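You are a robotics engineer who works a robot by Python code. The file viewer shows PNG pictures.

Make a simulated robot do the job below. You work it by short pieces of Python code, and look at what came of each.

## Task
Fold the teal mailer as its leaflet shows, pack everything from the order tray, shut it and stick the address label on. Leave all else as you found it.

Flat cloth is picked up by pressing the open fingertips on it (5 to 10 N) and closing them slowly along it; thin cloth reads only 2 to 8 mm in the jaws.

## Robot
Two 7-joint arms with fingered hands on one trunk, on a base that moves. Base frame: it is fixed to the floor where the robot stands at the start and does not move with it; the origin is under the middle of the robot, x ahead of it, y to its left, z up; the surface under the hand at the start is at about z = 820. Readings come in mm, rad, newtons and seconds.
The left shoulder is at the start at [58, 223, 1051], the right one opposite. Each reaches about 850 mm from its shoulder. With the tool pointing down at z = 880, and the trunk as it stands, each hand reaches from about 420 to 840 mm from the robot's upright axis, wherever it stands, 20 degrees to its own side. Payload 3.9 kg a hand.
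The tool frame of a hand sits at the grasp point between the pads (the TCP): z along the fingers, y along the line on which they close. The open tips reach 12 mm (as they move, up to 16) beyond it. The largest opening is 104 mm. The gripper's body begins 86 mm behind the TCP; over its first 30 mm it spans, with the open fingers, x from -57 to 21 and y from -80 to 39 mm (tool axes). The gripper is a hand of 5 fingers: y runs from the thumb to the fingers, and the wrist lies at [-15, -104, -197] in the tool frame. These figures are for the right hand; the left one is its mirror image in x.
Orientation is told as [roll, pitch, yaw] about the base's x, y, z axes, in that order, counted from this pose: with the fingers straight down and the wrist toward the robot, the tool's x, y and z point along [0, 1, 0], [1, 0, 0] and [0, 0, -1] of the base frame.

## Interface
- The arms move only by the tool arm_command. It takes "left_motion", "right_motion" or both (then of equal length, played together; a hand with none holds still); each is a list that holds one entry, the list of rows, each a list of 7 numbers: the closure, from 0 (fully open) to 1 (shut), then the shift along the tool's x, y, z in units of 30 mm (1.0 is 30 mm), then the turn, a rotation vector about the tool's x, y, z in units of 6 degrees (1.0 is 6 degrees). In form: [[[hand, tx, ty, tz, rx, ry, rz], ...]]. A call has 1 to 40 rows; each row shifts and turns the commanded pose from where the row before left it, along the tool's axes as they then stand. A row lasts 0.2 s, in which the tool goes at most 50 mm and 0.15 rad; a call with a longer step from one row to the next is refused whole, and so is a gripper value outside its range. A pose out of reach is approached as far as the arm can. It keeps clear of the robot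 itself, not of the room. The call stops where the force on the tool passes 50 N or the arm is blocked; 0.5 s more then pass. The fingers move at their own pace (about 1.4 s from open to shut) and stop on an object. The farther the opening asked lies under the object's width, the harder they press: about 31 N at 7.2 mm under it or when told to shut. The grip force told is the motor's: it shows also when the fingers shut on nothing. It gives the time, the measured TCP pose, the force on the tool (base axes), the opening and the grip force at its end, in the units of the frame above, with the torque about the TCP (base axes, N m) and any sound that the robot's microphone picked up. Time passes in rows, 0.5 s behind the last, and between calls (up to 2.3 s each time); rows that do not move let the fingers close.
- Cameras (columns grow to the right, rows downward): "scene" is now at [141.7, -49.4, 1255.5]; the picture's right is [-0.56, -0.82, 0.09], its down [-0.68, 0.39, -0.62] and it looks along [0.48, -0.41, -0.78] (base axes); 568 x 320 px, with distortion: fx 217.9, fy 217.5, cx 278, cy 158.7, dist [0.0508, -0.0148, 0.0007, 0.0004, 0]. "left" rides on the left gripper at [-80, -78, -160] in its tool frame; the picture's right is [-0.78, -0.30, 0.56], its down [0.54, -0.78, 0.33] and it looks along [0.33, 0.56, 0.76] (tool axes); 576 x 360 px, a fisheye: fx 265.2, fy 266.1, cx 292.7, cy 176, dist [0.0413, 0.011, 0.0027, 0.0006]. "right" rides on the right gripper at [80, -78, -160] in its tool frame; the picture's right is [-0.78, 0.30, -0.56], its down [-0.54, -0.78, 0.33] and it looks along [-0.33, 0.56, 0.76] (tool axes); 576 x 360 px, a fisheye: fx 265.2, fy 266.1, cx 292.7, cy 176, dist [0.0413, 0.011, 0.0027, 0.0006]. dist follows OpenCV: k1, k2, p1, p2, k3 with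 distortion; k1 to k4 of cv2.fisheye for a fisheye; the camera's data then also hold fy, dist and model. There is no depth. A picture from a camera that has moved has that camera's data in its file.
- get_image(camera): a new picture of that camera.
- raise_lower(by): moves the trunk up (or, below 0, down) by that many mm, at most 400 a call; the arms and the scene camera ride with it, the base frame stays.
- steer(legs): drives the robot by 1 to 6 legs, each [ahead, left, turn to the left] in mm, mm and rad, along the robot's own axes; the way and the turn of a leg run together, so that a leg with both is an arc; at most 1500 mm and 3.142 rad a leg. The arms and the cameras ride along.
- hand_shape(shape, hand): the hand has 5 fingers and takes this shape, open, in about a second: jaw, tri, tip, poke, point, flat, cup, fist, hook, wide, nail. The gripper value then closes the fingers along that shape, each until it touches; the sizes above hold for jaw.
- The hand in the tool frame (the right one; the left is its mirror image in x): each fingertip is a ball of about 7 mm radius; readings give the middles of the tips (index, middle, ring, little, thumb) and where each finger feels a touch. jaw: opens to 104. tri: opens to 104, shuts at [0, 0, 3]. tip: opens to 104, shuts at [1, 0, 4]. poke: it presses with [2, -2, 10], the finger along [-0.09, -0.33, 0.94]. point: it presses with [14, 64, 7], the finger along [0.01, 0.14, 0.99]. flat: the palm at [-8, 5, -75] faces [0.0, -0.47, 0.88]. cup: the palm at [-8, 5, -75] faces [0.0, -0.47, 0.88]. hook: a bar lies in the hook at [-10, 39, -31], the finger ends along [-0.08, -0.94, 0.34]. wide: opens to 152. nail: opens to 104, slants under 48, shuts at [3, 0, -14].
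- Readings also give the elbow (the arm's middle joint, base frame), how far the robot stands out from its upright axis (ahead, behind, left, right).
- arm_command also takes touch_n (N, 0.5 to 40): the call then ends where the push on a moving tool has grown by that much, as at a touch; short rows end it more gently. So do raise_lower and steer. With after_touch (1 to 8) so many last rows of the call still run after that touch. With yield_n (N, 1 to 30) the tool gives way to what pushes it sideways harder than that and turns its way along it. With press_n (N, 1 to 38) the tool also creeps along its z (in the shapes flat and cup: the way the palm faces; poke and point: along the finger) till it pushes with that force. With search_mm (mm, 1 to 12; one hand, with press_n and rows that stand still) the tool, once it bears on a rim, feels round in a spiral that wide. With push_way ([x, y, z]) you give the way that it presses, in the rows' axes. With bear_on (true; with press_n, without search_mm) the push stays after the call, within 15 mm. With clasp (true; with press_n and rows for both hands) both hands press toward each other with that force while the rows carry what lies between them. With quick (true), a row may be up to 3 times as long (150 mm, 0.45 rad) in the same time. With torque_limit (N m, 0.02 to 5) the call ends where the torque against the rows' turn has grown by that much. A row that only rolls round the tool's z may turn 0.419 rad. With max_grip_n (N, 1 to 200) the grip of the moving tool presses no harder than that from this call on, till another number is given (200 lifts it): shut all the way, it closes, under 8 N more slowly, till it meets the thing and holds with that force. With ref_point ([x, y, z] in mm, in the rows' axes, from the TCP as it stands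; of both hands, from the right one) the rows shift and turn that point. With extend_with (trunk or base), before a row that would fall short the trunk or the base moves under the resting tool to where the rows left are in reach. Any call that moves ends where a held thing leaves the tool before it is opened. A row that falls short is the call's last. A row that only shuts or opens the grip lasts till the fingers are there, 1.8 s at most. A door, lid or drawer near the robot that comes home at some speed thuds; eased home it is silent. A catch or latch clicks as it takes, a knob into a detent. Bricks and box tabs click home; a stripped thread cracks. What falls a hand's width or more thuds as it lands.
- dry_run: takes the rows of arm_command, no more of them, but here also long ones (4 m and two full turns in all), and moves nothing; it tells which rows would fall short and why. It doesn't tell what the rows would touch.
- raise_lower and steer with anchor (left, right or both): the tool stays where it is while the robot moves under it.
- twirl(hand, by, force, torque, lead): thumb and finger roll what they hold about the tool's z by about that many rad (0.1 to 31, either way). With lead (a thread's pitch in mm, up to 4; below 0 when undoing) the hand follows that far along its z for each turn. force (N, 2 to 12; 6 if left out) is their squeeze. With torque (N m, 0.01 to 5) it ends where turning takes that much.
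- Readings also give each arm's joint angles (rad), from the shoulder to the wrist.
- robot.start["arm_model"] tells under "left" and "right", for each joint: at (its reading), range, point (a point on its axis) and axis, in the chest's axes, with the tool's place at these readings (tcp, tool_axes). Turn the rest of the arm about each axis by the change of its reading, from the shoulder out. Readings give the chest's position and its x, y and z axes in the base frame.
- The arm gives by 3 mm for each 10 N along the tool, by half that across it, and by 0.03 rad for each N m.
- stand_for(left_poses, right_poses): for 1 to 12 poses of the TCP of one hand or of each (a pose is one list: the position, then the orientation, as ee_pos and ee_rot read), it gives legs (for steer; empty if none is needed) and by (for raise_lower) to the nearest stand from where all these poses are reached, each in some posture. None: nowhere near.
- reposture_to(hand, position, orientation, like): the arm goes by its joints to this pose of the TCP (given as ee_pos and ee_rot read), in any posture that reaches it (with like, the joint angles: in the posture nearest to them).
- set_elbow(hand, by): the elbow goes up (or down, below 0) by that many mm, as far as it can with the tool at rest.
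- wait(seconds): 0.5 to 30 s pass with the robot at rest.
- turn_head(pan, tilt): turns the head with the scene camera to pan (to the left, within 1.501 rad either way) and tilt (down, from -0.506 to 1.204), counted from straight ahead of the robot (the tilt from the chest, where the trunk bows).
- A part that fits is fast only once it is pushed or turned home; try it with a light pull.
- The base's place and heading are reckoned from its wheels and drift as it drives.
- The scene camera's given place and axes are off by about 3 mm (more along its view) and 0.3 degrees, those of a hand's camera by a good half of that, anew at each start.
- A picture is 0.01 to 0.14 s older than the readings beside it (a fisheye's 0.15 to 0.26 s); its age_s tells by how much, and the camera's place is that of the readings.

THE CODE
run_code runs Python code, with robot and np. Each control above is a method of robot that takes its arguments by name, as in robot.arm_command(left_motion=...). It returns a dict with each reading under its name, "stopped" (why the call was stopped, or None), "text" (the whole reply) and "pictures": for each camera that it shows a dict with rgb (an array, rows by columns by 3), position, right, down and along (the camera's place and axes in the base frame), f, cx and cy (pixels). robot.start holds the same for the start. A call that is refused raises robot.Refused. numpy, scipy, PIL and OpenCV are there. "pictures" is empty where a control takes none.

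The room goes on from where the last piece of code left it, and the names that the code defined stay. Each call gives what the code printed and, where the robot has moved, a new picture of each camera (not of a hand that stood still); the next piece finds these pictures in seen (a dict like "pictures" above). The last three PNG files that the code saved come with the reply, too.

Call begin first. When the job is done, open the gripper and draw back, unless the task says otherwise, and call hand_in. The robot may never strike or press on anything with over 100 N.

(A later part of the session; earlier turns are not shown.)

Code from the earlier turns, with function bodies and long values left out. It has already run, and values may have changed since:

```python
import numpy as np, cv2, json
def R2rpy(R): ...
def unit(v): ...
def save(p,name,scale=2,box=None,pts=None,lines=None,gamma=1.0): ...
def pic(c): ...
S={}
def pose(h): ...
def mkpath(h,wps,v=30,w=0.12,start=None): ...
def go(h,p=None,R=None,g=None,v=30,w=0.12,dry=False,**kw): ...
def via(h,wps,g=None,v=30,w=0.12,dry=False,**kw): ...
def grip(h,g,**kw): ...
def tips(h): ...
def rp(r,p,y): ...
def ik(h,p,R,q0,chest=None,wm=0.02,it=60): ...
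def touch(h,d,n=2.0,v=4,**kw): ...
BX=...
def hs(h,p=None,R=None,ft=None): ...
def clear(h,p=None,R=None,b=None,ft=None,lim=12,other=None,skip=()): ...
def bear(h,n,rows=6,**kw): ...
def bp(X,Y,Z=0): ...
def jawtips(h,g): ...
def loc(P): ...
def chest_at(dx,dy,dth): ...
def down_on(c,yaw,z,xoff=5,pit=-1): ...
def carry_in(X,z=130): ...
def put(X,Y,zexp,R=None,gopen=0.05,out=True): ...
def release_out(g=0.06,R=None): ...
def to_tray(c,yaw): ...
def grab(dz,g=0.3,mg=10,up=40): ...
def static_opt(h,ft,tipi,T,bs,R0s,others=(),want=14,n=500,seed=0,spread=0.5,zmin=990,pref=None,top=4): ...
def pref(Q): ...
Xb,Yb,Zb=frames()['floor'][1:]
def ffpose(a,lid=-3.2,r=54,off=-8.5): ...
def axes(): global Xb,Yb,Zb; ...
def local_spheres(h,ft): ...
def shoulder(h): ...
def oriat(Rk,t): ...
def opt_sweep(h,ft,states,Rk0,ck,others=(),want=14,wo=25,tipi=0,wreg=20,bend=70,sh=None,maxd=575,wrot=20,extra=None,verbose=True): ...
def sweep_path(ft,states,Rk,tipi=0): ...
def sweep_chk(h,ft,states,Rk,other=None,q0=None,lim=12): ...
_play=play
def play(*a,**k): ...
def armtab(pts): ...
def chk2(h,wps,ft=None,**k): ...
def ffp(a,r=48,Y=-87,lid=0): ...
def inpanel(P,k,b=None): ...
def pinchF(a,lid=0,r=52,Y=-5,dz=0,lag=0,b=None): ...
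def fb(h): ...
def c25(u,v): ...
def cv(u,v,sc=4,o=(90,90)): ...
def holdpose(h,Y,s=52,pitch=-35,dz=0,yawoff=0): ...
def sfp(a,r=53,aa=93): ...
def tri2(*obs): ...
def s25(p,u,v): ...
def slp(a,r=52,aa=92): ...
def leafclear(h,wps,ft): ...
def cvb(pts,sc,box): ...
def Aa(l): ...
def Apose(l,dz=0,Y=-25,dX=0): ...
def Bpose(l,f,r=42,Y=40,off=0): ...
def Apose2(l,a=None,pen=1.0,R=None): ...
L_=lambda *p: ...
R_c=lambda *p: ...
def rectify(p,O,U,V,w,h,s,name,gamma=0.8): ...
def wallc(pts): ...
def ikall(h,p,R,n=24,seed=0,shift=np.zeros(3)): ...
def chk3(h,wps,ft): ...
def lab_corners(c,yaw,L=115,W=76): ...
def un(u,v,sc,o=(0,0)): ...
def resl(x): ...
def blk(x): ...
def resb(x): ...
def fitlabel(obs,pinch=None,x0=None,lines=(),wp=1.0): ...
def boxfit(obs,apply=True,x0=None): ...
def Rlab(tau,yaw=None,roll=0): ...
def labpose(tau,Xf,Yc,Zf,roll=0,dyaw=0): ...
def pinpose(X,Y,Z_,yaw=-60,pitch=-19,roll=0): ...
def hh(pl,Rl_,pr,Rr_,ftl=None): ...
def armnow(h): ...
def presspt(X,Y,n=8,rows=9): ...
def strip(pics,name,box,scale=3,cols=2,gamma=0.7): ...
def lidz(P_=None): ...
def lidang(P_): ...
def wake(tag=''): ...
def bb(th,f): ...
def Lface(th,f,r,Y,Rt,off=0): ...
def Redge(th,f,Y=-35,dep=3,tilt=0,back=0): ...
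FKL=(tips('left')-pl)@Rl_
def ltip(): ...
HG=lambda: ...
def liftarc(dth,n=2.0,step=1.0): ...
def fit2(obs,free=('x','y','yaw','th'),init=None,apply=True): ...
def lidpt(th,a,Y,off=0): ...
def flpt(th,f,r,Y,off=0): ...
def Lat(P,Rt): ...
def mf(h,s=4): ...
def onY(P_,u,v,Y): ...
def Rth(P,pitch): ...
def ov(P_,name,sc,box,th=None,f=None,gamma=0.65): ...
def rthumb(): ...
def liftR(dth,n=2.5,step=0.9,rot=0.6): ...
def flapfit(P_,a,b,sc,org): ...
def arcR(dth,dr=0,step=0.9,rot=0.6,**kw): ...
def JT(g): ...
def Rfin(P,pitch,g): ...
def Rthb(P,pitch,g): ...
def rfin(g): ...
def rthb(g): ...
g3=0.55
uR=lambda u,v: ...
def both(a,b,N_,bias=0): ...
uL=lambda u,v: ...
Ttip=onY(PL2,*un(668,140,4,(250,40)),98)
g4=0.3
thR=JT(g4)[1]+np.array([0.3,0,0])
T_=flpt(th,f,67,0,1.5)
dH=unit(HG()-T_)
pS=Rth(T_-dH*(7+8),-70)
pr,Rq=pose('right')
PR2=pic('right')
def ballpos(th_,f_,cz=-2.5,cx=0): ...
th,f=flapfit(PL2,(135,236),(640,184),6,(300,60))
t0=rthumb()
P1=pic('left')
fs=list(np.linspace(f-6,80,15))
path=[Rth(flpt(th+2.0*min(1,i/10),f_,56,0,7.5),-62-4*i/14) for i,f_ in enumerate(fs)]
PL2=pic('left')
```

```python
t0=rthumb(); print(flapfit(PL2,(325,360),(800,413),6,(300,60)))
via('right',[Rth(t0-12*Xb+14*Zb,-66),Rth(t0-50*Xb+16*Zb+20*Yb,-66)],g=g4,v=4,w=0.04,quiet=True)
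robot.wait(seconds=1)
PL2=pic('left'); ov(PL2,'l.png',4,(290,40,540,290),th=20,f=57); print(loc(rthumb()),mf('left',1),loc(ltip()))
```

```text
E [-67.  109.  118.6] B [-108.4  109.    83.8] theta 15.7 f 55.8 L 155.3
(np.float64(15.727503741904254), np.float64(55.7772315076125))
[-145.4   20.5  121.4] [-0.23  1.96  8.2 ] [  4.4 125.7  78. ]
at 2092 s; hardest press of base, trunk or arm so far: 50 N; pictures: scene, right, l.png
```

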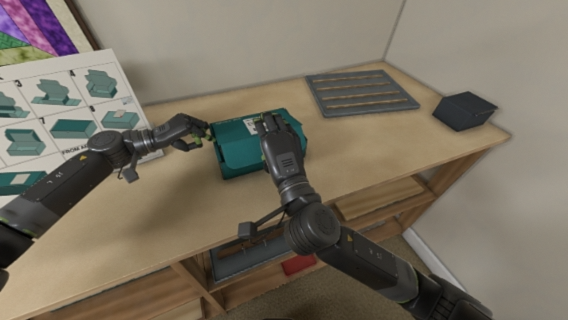

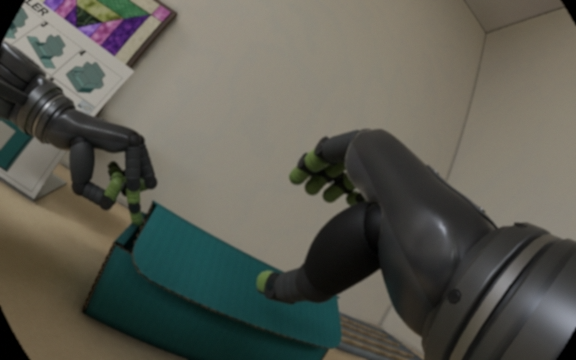

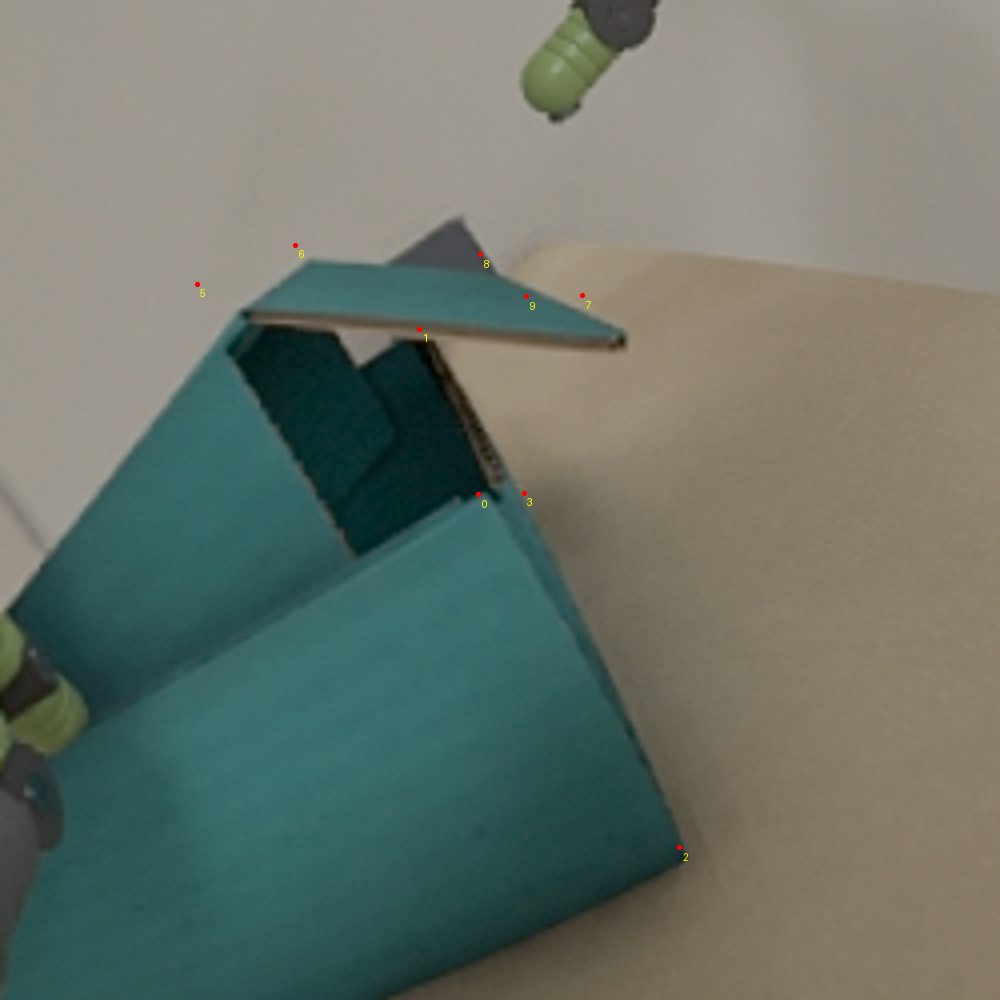

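```python
th,f=flapfit(PL2,(256,316),(570,340),4,(290,40)); BX.update(lid=90-th,fF=f)
Yc=35; g5=0.6
T_=flpt(th,f,67,Yc); print(loc(T_))
wR=[Rthb(T_-38*Xb+22*Zb,-68,g5),Rthb(T_-24*Xb-14*Zb,-68,g5),Rthb(T_+14*Xb-14*Zb,-68,g5)]
q_=np.array(S['right_joint angles']); mt=99
for p_,Rt in mkpath('right',wR,v=12,w=0.15):
    q_,e_,mg_,pts_=ik('right',p_,Rt,q_,it=40); C_,r__,n_=hs('right',p_,Rt,jawtips('right',g5)); mt=min(mt,armtab(pts_))
    print(loc(p_+Rt@JT(g5)[1]),loc(p_+Rt@JT(g5)[0]),round(e_,1),round(armtab(pts_)),hh(*pose('left'),p_,Rt)[0],'low',[(n_[i],round(C_[i,2]-r__[i]-820.5),round(loc(C_[i])[0])) for i in np.argsort(C_[:,2]-r__)[:2]])
print(loc(flpt(th,f,28,Yc,8.5)))
```

```text
E [-67.3 109.  118.9] B [-109.3  109.    85.9] theta 15.8 f 54.0 L 155.7
[-119.3   35.    76.8]
[-143.4   23.9  126.8] [-120.4   23.8  176.1] 0.0 110 155 low [('wrist', 74, -408), ('wrist', 92, -357)]
[-148.    27.6  117.5] [-125.5   27.5  167. ] 0.0 101 153 low [('wrist', 62, -412), ('wrist', 81, -362)]
[-152.7   31.3  108.1] [-130.5   31.3  157.9] 0.0 94 152 low [('wrist', 50, -417), ('wrist', 70, -366)]
[-157.3   35.    98.8] [-135.6   35.   148.7] 0.0 86 151 low [('wrist', 38, -421), ('wrist', 58, -371)]
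[-153.8   35.    89.8] [-132.1   35.   139.7] 0.0 77 146 low [('wrist', 29, -418), ('wrist', 49, -368)]
[-150.3   35.    80.8] [-128.6   35.   130.7] 0.0 67 142 low [('wrist', 20, -414), ('wrist', 40, -364)]
[-146.8   35.    71.8] [-125.1   35.   121.7] 0.0 58 138 low [('wrist', 11, -411), ('wrist', 31, -361)]
[-143.3   35.    62.8] [-121.6   35.   112.7] 0.0 49 134 low [('wrist', 2, -407), ('wrist', 22, -357)]
[-133.8   35.    62.8] [-112.1   35.   112.7] 0.0 43 127 low [('wrist', 2, -398), ('wrist', 22, -348)]
[-124.3   35.    62.8] [-102.6   35.   112.7] 0.0 39 119 low [('wrist', 2, -388), ('wrist', 22, -338)]
[-114.8   35.    62.8] [-93.1  35.  112.7] 0.0 36 113 low [('wrist', 2, -379), ('wrist', 22, -329)]
[-105.3   35.    62.8] [-83.6  35.  112.7] 0.0 33 106 low [('wrist', 2, -369), ('wrist', 22, -319)]
[-93.9  35.  107.6]
at 2092 s; hardest press of base, trunk or arm so far: 50 N; pictures: none, as the robot has not moved
```

```python
g5=0.45
wR=[Rthb(T_-38*Xb+22*Zb,-68,g5),Rthb(T_-24*Xb-15*Zb,-68,g5),Rthb(T_+13*Xb-15*Zb,-68,g5)]
via('right',wR[:2],g=g5,v=7,w=0.05,quiet=True,touch_n=8); print(S['stopped'],armnow('right'))
if armnow('right')[0]>25:
    go('right',*wR[2],g=g5,v=4,quiet=True,touch_n=5); print(S['stopped'],armnow('right'),loc(rthb(g5)),S.get('right_touch'))
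    P1=pic('left'); ov(P1,'l0.png',4,(330,40,540,230))
    off=13*Xb-10*Zb
    path=[Rthb(flpt(t_,f,67,Yc)+off,-68-4*(t_-th)/(32-th),g5) for t_ in np.linspace(th,32,16)]
    play({'right':path},g={'right':g5},quiet=True); print(S['stopped'],armnow('right'),loc(rthb(g5)),loc(rfin(g5)),mf('right',1),S.get('right_touch'))
PL2=pic('left'); ov(PL2,'l.png',5,(280,10,500,210),th=32,f=f)
```

```text
None (54, [38.6, -27.9, 808.3], [0.431, 0.298, -1.016, 2.044, -1.11, -0.766, 1.314])
None (39, [65.3, -27.0, 808.9], [0.501, 0.243, -0.997, 1.922, -1.1, -0.73, 1.361]) [-105.1   35.6   62.7] None
None (85, [87.7, -42.0, 820.6], [0.586, 0.222, -0.976, 1.991, -0.99, -0.764, 1.243]) [-98.4  34.  123.3] [-75.   34.1 189.7] [ 0.    0.32 -0.08] None
at 2103 s; hardest press of base, trunk or arm so far: 50 N; pictures: scene, right, l0.png, l.png
```

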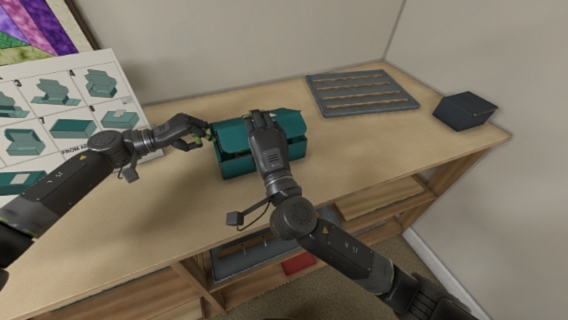

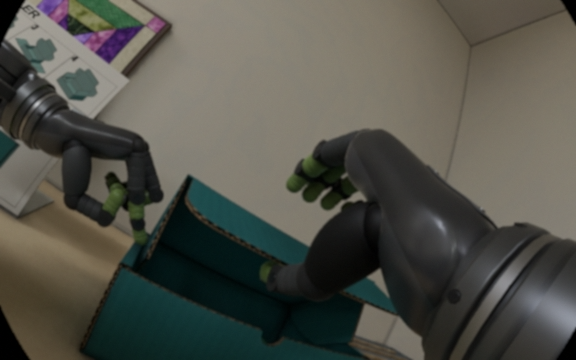

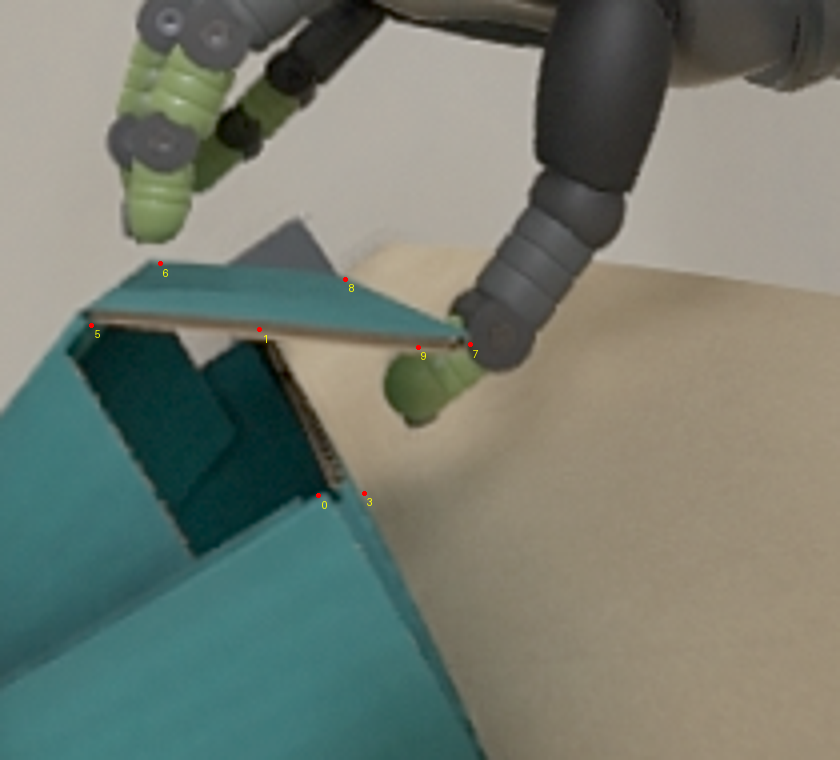

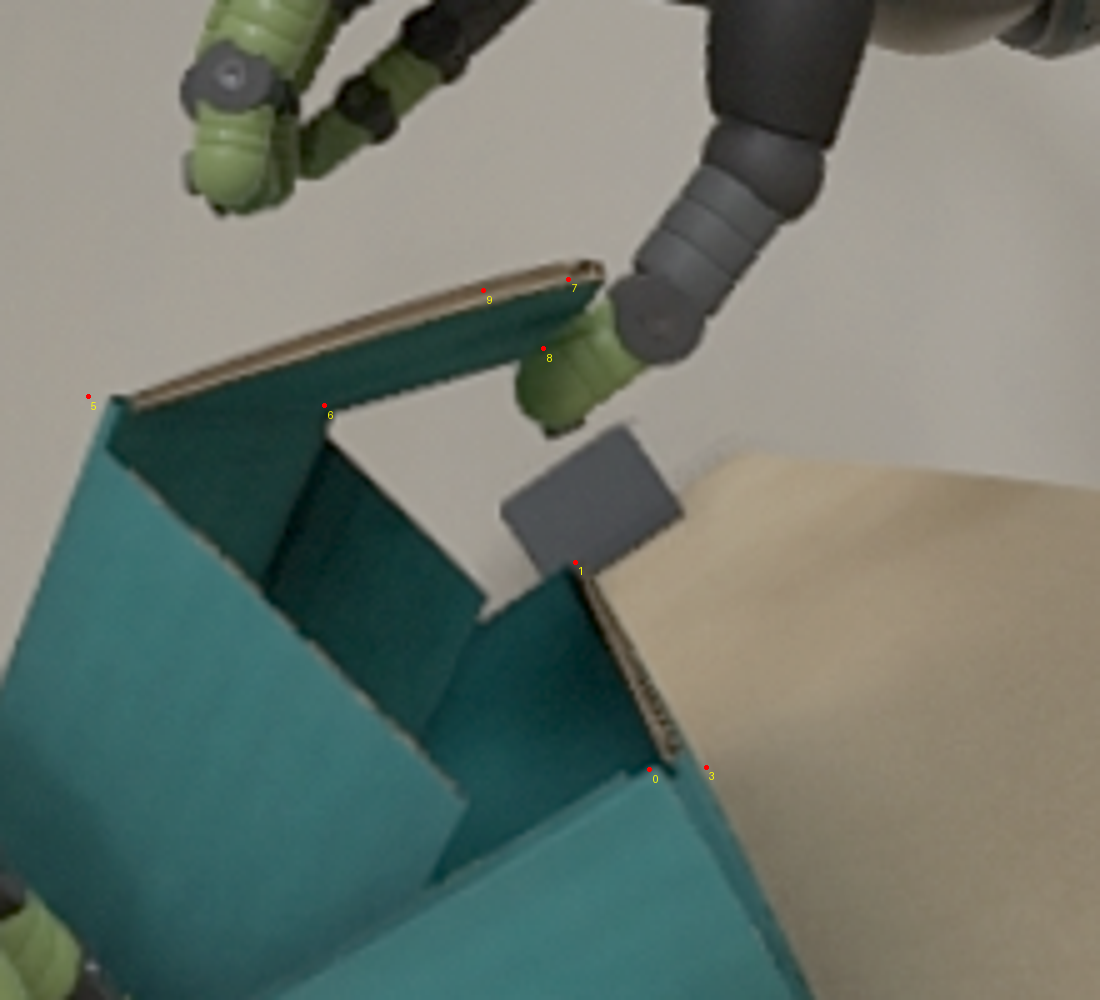

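```python
tb=rthb(g5); pi0=np.degrees(R2rpy(pose('right')[1]))[1]
via('right',[Rthb(tb-4*Xb-20*Zb,-70,g5),Rthb(tb-45*Xb-24*Zb,-68,g5)],g=g5,v=3,w=0.04,quiet=True)
robot.wait(seconds=0.6)
PL2=pic('left'); ov(PL2,'l.png',5,(280,10,500,210),th=26,f=52)
g6=0.0; q_=np.array(S['right_joint angles'])
for th_,f_ in ((26,52),(27,70),(28,89)):
    p_,Rt=Rthb(flpt(th_,f_,67,30)-9*Xb-9*Zb,-30,g6); q_,e_,mg_,pts_=ik('right',p_,Rt,q_,it=80)
    print(th_,f_,loc(p_+Rt@JT(g6)[1]),loc(p_+Rt@JT(g6)[0]),round(e_,1),round(mg_,2),round(armtab(pts_)),hh(*pose('left'),p_,Rt),clear('right',p_,Rt,bb(th_,f_),jawtips('right',g6),20))
```

```text
26 52 [-126.    30.   105.6] [-23.1  30.  163.4] 0.0 0.55 132 (96, 'f0', 'tip0') fF:thumb 1,tip4 3
27 70 [-113.6   30.    91.7] [-10.7  30.  149.5] 0.0 0.6 136 (88, 'f0', 'tip0') lid:tip0 15,tip1 15,tip2 18 | fF:thumb 1,tip4 3
28 89 [-95.8  30.   81.2] [  7.1  30.  139. ] 0.0 0.65 136 (81, 'f0', 'tip0') F:tip4 5,thumb 15 | lid:tip0 12,tip1 12,tip2 15,knuckle 19 | fF:thumb 1,tip4 4,knuckle 19
at 2108 s; hardest press of base, trunk or arm so far: 50 N; pictures: scene, right, l.png
```

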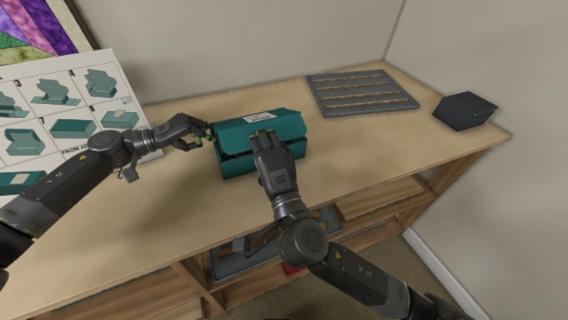

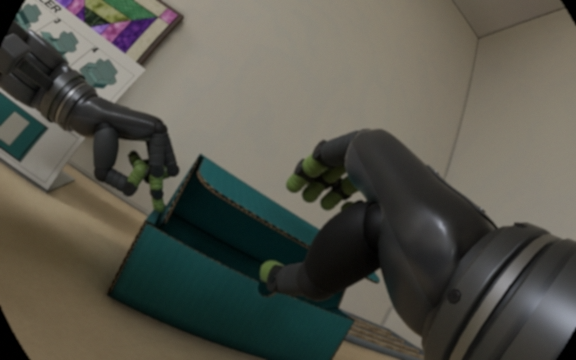

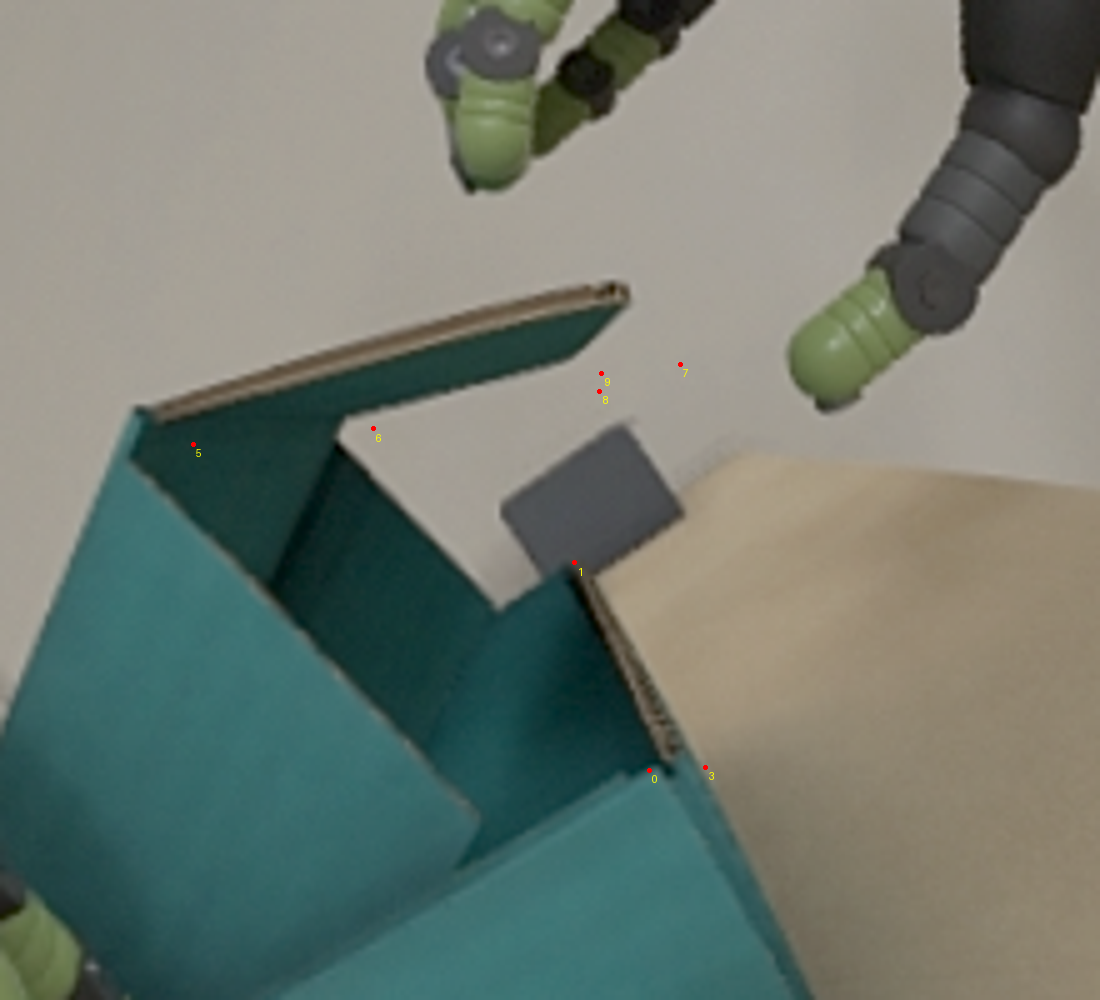

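```python
th,f=flapfit(PL2,(155,413),(570,297),5,(280,10)); BX.update(lid=90-th,fF=f)
Yc=30; T_=flpt(th,f,67,Yc); print(loc(T_))
tb=rthb(g5)
w0_=Rthb(tb-22*Xb+25*Zb,-60,g5)
go('right',*w0_,g=g5,v=8,w=0.05,quiet=True); grip('right',0.0,quiet=True)
wR=[Rthb(T_-45*Xb+5*Zb,-30,g6),Rthb(T_-17*Xb-10*Zb,-30,g6)]
chk2('right',wR,jawtips('right',0),lim=12,other=hs('left',ft=FKL))
via('right',wR,g=0.0,v=8,w=0.06,quiet=True); robot.wait(seconds=0.5); print(loc(rthb(g6)),[loc(t_) for t_ in tips('right')],armnow('right'))
PL2=pic('left'); ov(PL2,'l.png',5,(270,0,500,200))
```

```text
E [-54.  109.  151.4] B [-108.7  109.   130.3] theta 28.8 f 49.8 L 155.7
[-115.9   30.   126.5]
   5 [564. -22. 970.] ik 0 fF:tip4 8,thumb 9
n 6 ik worst 0.0 margin 0.25 elbow zmin 837 end elbow [ 180. -107.  920.]
   arm-table clearance min 131
[-131.9   30.1  116.9] [array([-31.7,  35.8, 174. ]), array([-28.8,  18.8, 174.3]), array([-29.7,   2.6, 177.6]), array([-42.2, -12.5, 193.3]), array([-132.4,   29.8,  116.7])] (126, [181.6, -100.2, 911.0], [1.007, 0.152, -0.918, 1.988, 0.099, -1.463, 0.768])
at 2114 s; hardest press of base, trunk or arm so far: 50 N; pictures: scene, right, l.png
```

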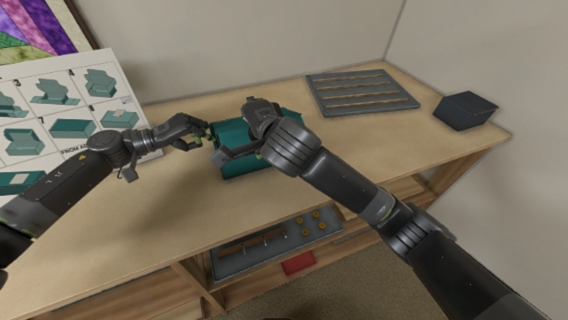

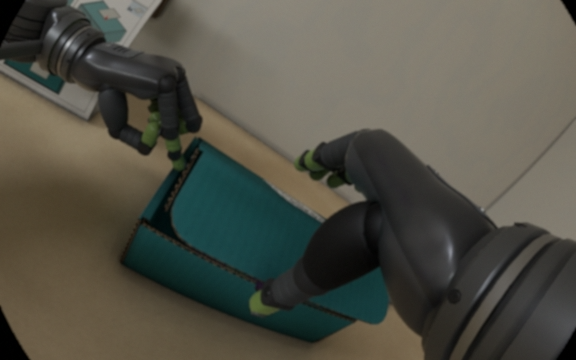

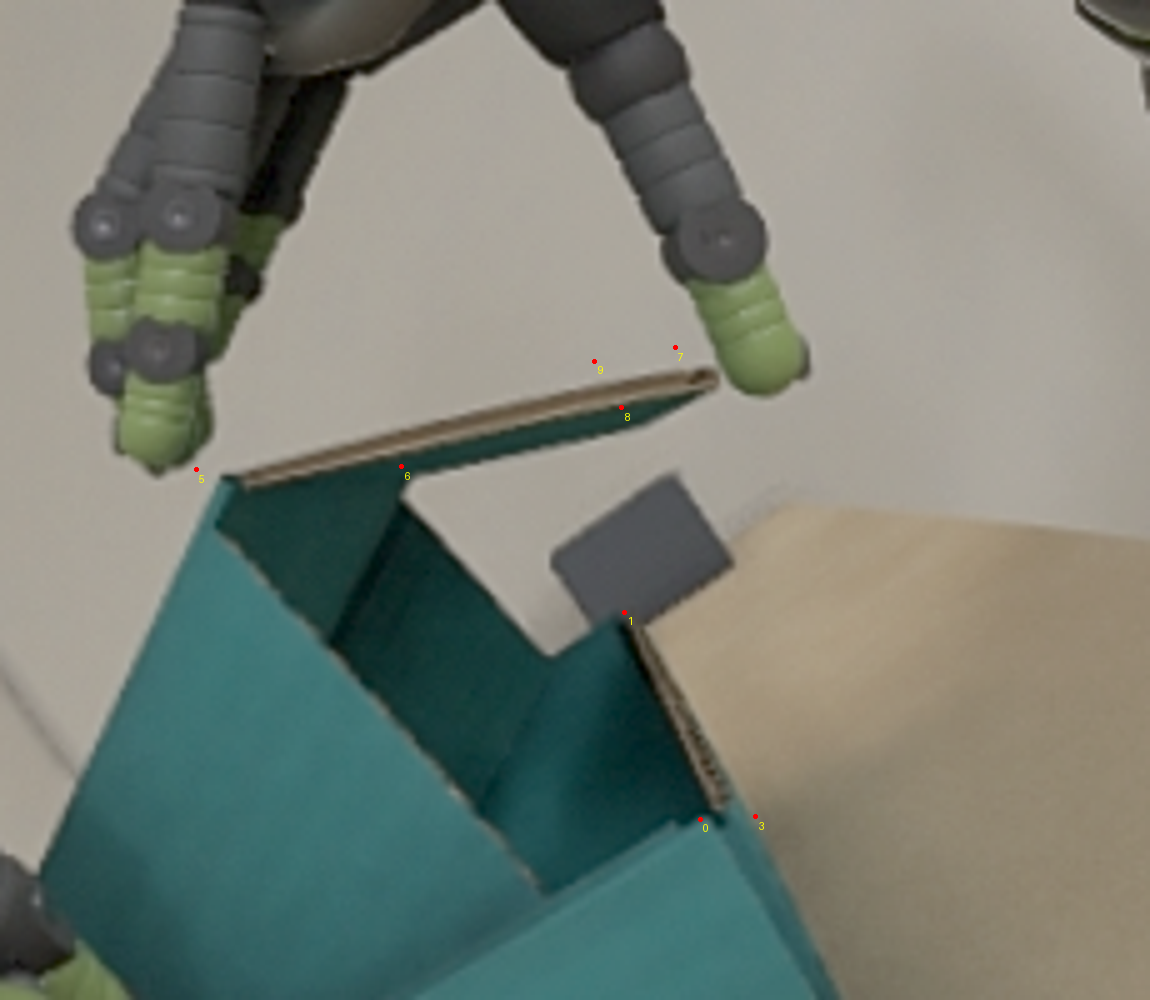

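```python
th,f=flapfit(PL2,(245,483),(660,384),5,(270,0)); BX.update(lid=90-th,fF=f)
T_=flpt(th,f,67,Yc); print(loc(T_),loc(rthb(g6)))
tb=rthb(g6)
go('right',*Rthb(tb-9*Zb,-30,g6),g=0.0,v=3,quiet=True)
touch('right',Xb*14,n=1.2,v=1.2,quiet=True); print(S['stopped'],loc(rthb(g6)),S.get('right_touch'))
P1=pic('left'); ov(P1,'l0.png',4,(270,0,500,200))
offT=rthb(g6)-T_; print(offT@Xb,offT[2])
def foldto(a,b,N_,cx=0):
    path=[Rthb(flpt(a[0]+(b[0]-a[0])*i/N_,a[1]+(b[1]-a[1])*i/N_,67,Yc)+offT+cx*Xb*i/N_,-30,g6) for i in range(1,N_+1)]
    play({'right':path},g={'right':0.0},quiet=True); print(loc(rthb(g6)),mf('right',1),S.get('right_touch'),loc(ltip()))
foldto((th,f),(th+1,72),12,cx=1)
PL2=pic('left'); ov(PL2,'l.png',5,(270,0,500,200),th=th+1,f=72)
```

```text
E [-56.6 109.  145.7] B [-110.   109.   123.4] theta 26.4 f 49.1 L 155.4
[-118.1   30.   119.2] [-131.9   30.1  116.9]
None [-118.7   28.   107.3] [None, None, None, None, [1.4, -51.6, -5.3]]
-0.5984792866090917 -11.905392907915257
[-102.7   29.7   89.1] [-2.07  0.4  -0.02] [None, None, None, None, [0.8, -50.6, -8.0]] [  4.5 125.3  78.1]
at 2122 s; hardest press of base, trunk or arm so far: 50 N; pictures: scene, right, l0.png, l.png
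```

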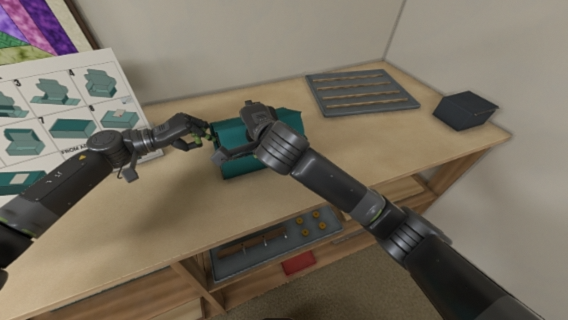

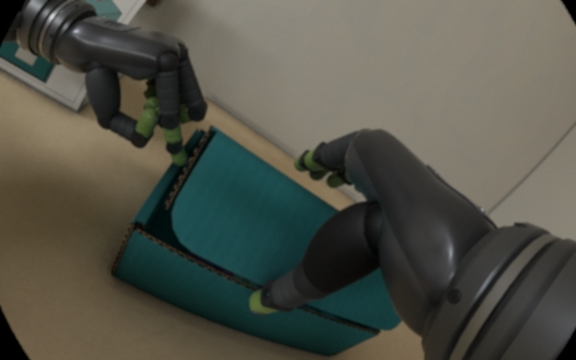

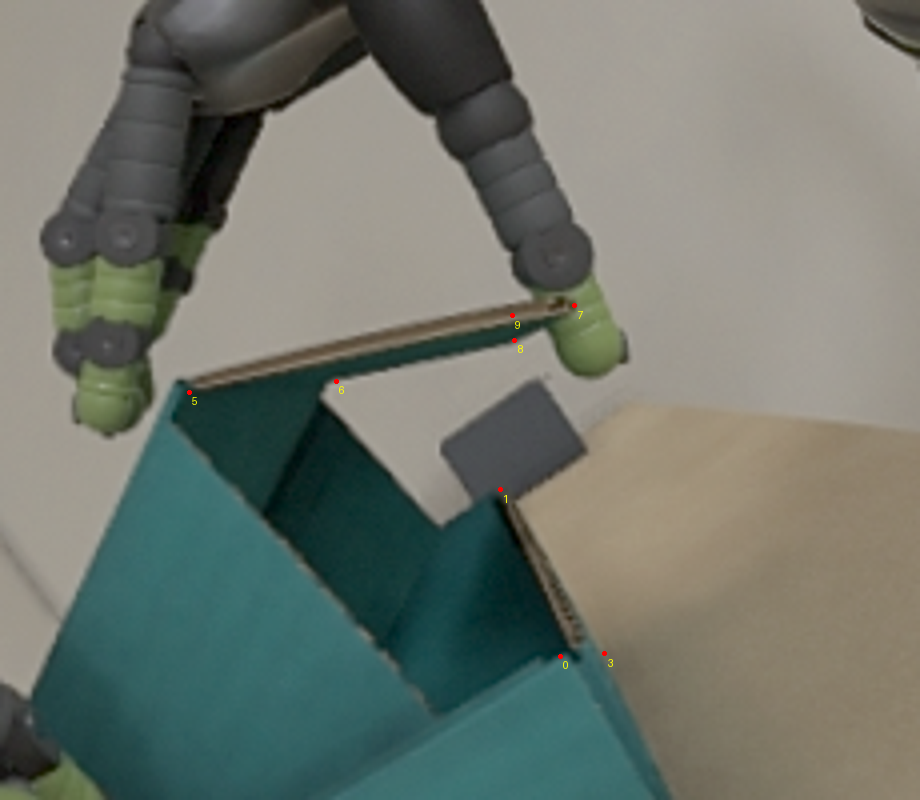

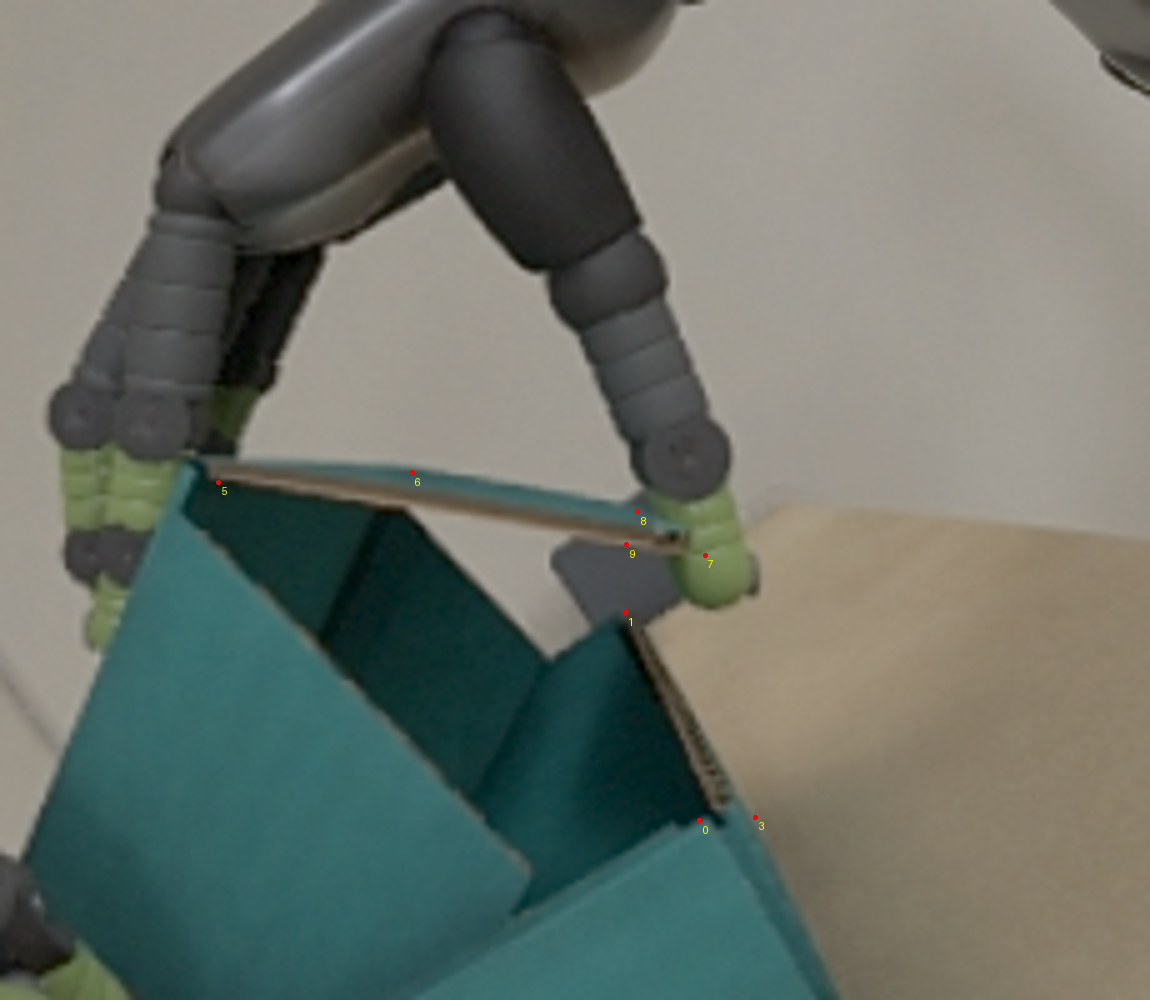

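```python
th1,f1=flapfit(PL2,(205,467),(630,535),5,(270,0))
offT=rthb(g6)-flpt(th1,f1,67,Yc)
print(offT@Xb,offT[2],loc(flpt(32,88,67,Yc)+offT))
foldto((th1,f1),(32,88),9)
P1=pic('left'); ov(P1,'l0.png',5,(270,20,500,200),th=32,f=88)
foldto((32,88),(31,66),11)
tb=rthb(g6); go('right',*Rthb(tb-14*Xb,-30,g6),g=0.0,v=3,quiet=True); robot.wait(seconds=1.5)
PL2=pic('left'); ov(PL2,'l.png',5,(270,20,500,200),th=30,f=75)
```

```text
E [-53.6 109.  151.1] B [-95.3 109.  109.6] theta 28.7 f 73.6 L 155.2
-1.5572857383177978 -13.724337597708086 [-88.   29.8  88.9]
[-87.9  28.3  88.7] [-2.26 -0.04 -0.01] [None, None, None, None, [1.7, -49.9, -9.8]] [  4.5 125.2  78.1]
[-107.5   31.   103.6] [-1.42 -0.37 -0.03] [None, None, None, None, [1.5, -47.1, -14.2]] [  4.6 125.2  78.1]
at 2133 s; hardest press of base, trunk or arm so far: 50 N; pictures: scene, right, l0.png, l.png
```

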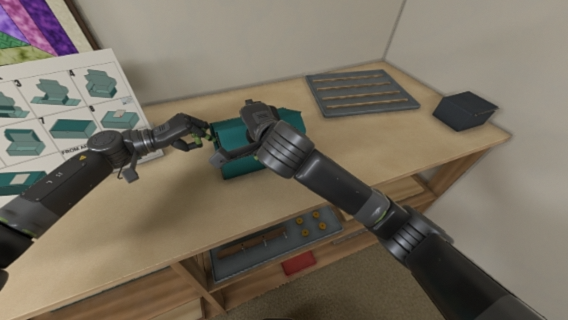

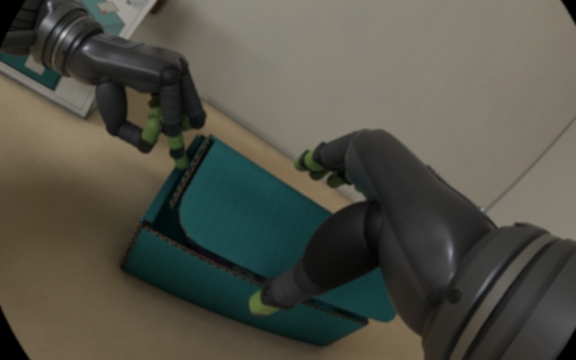

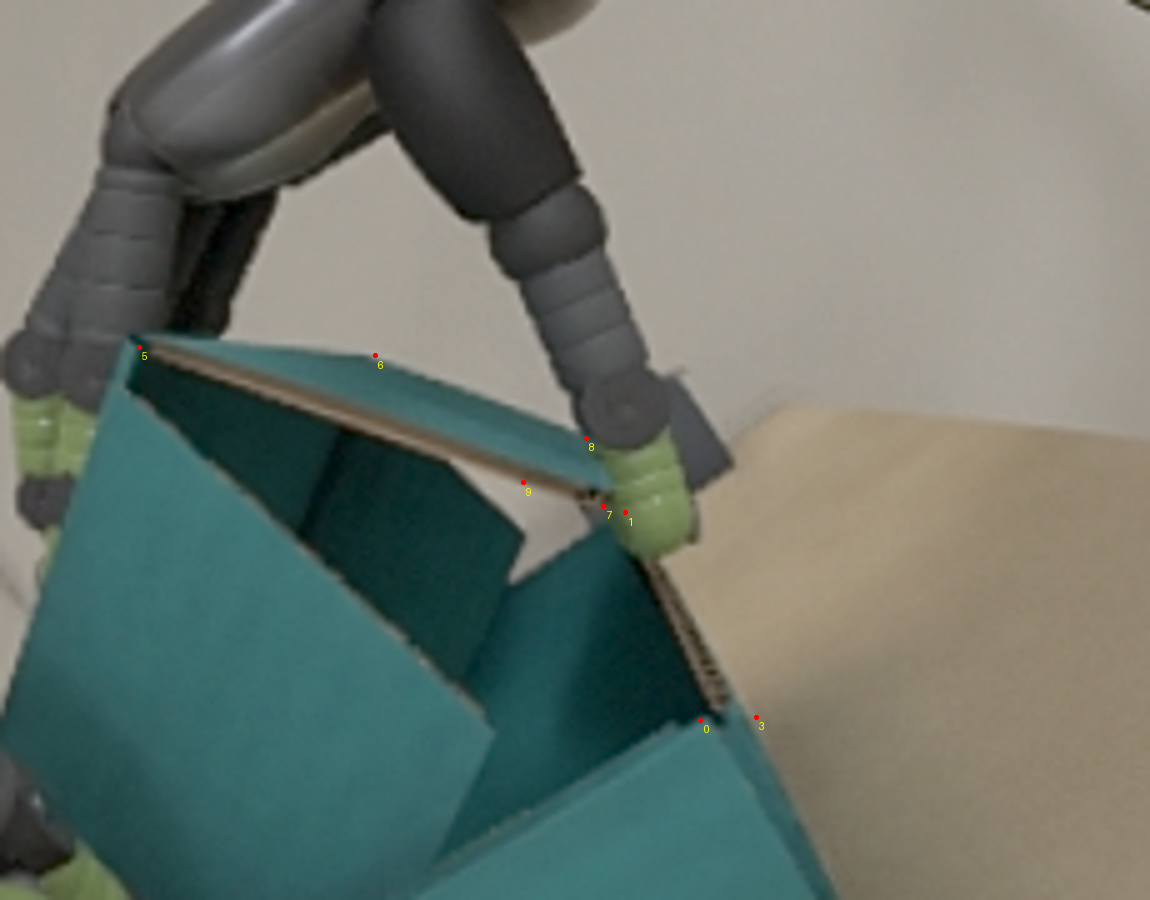

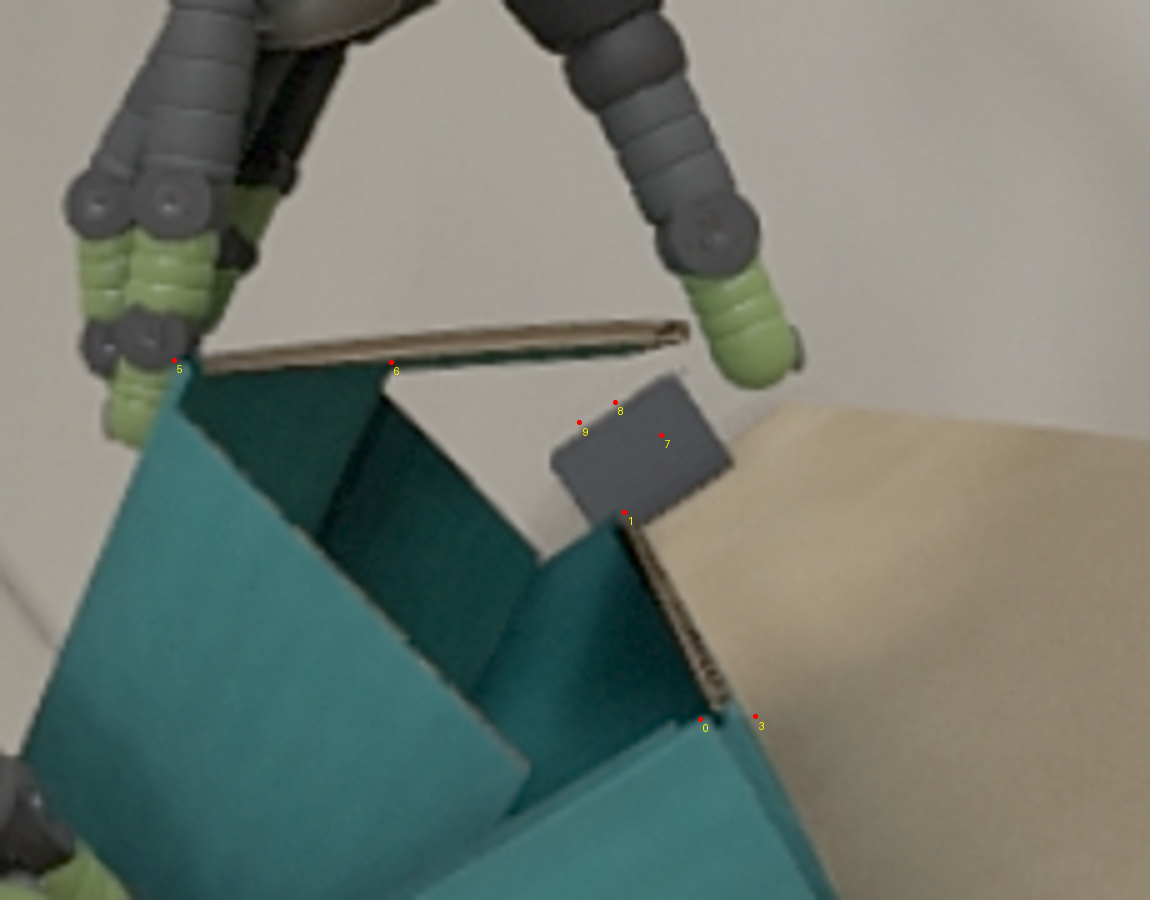

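```python
import inspect
PL=pic('left'); PR=pic('right'); PS=pic('scene')
save(PL,'a.png',2,None,gamma=0.7); save(PR,'b.png',2,None,gamma=0.7); save(PS,'c.png',2,None,gamma=0.7)
print(loc(rthb(0.0)),loc(rfin(0.0)),loc(ltip()),offT,Yc,g6, S.get('left_still pressing with'))
for g in [0,0.2,0.3,0.4,0.58,0.7,0.8,0.9,1.0]: print(g,np.round(jawtips('right',g),1).tolist())
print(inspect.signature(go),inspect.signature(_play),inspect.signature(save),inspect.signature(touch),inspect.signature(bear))
```

```text
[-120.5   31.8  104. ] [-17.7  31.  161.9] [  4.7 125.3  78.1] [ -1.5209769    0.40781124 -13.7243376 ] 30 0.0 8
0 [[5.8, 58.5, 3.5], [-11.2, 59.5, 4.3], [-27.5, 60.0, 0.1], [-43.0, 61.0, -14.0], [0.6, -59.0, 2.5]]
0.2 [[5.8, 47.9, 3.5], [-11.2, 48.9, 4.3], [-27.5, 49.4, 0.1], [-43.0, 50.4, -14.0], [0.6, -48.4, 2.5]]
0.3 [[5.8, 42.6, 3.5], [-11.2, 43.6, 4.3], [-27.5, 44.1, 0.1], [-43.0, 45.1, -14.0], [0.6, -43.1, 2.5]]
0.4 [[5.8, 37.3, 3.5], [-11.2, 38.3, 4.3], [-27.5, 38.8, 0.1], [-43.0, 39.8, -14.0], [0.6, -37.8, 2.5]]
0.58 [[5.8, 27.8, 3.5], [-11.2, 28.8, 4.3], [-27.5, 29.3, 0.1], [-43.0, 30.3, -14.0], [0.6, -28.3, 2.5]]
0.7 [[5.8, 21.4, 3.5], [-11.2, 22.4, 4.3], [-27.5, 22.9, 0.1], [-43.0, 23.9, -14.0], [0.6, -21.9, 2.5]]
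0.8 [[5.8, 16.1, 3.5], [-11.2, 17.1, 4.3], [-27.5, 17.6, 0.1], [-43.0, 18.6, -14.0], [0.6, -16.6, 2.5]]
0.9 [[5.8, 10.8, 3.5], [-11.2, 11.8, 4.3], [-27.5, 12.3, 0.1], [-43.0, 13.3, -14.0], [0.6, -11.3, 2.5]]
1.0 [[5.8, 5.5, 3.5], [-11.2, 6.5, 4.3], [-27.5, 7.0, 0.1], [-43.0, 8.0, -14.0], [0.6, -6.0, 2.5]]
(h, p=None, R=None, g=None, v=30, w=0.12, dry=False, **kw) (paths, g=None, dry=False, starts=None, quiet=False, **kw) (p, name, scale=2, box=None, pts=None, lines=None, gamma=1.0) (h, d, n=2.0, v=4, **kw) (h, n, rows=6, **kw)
at 2133 s; hardest press of base, trunk or arm so far: 50 N; pictures: a.png, b.png, c.png
```

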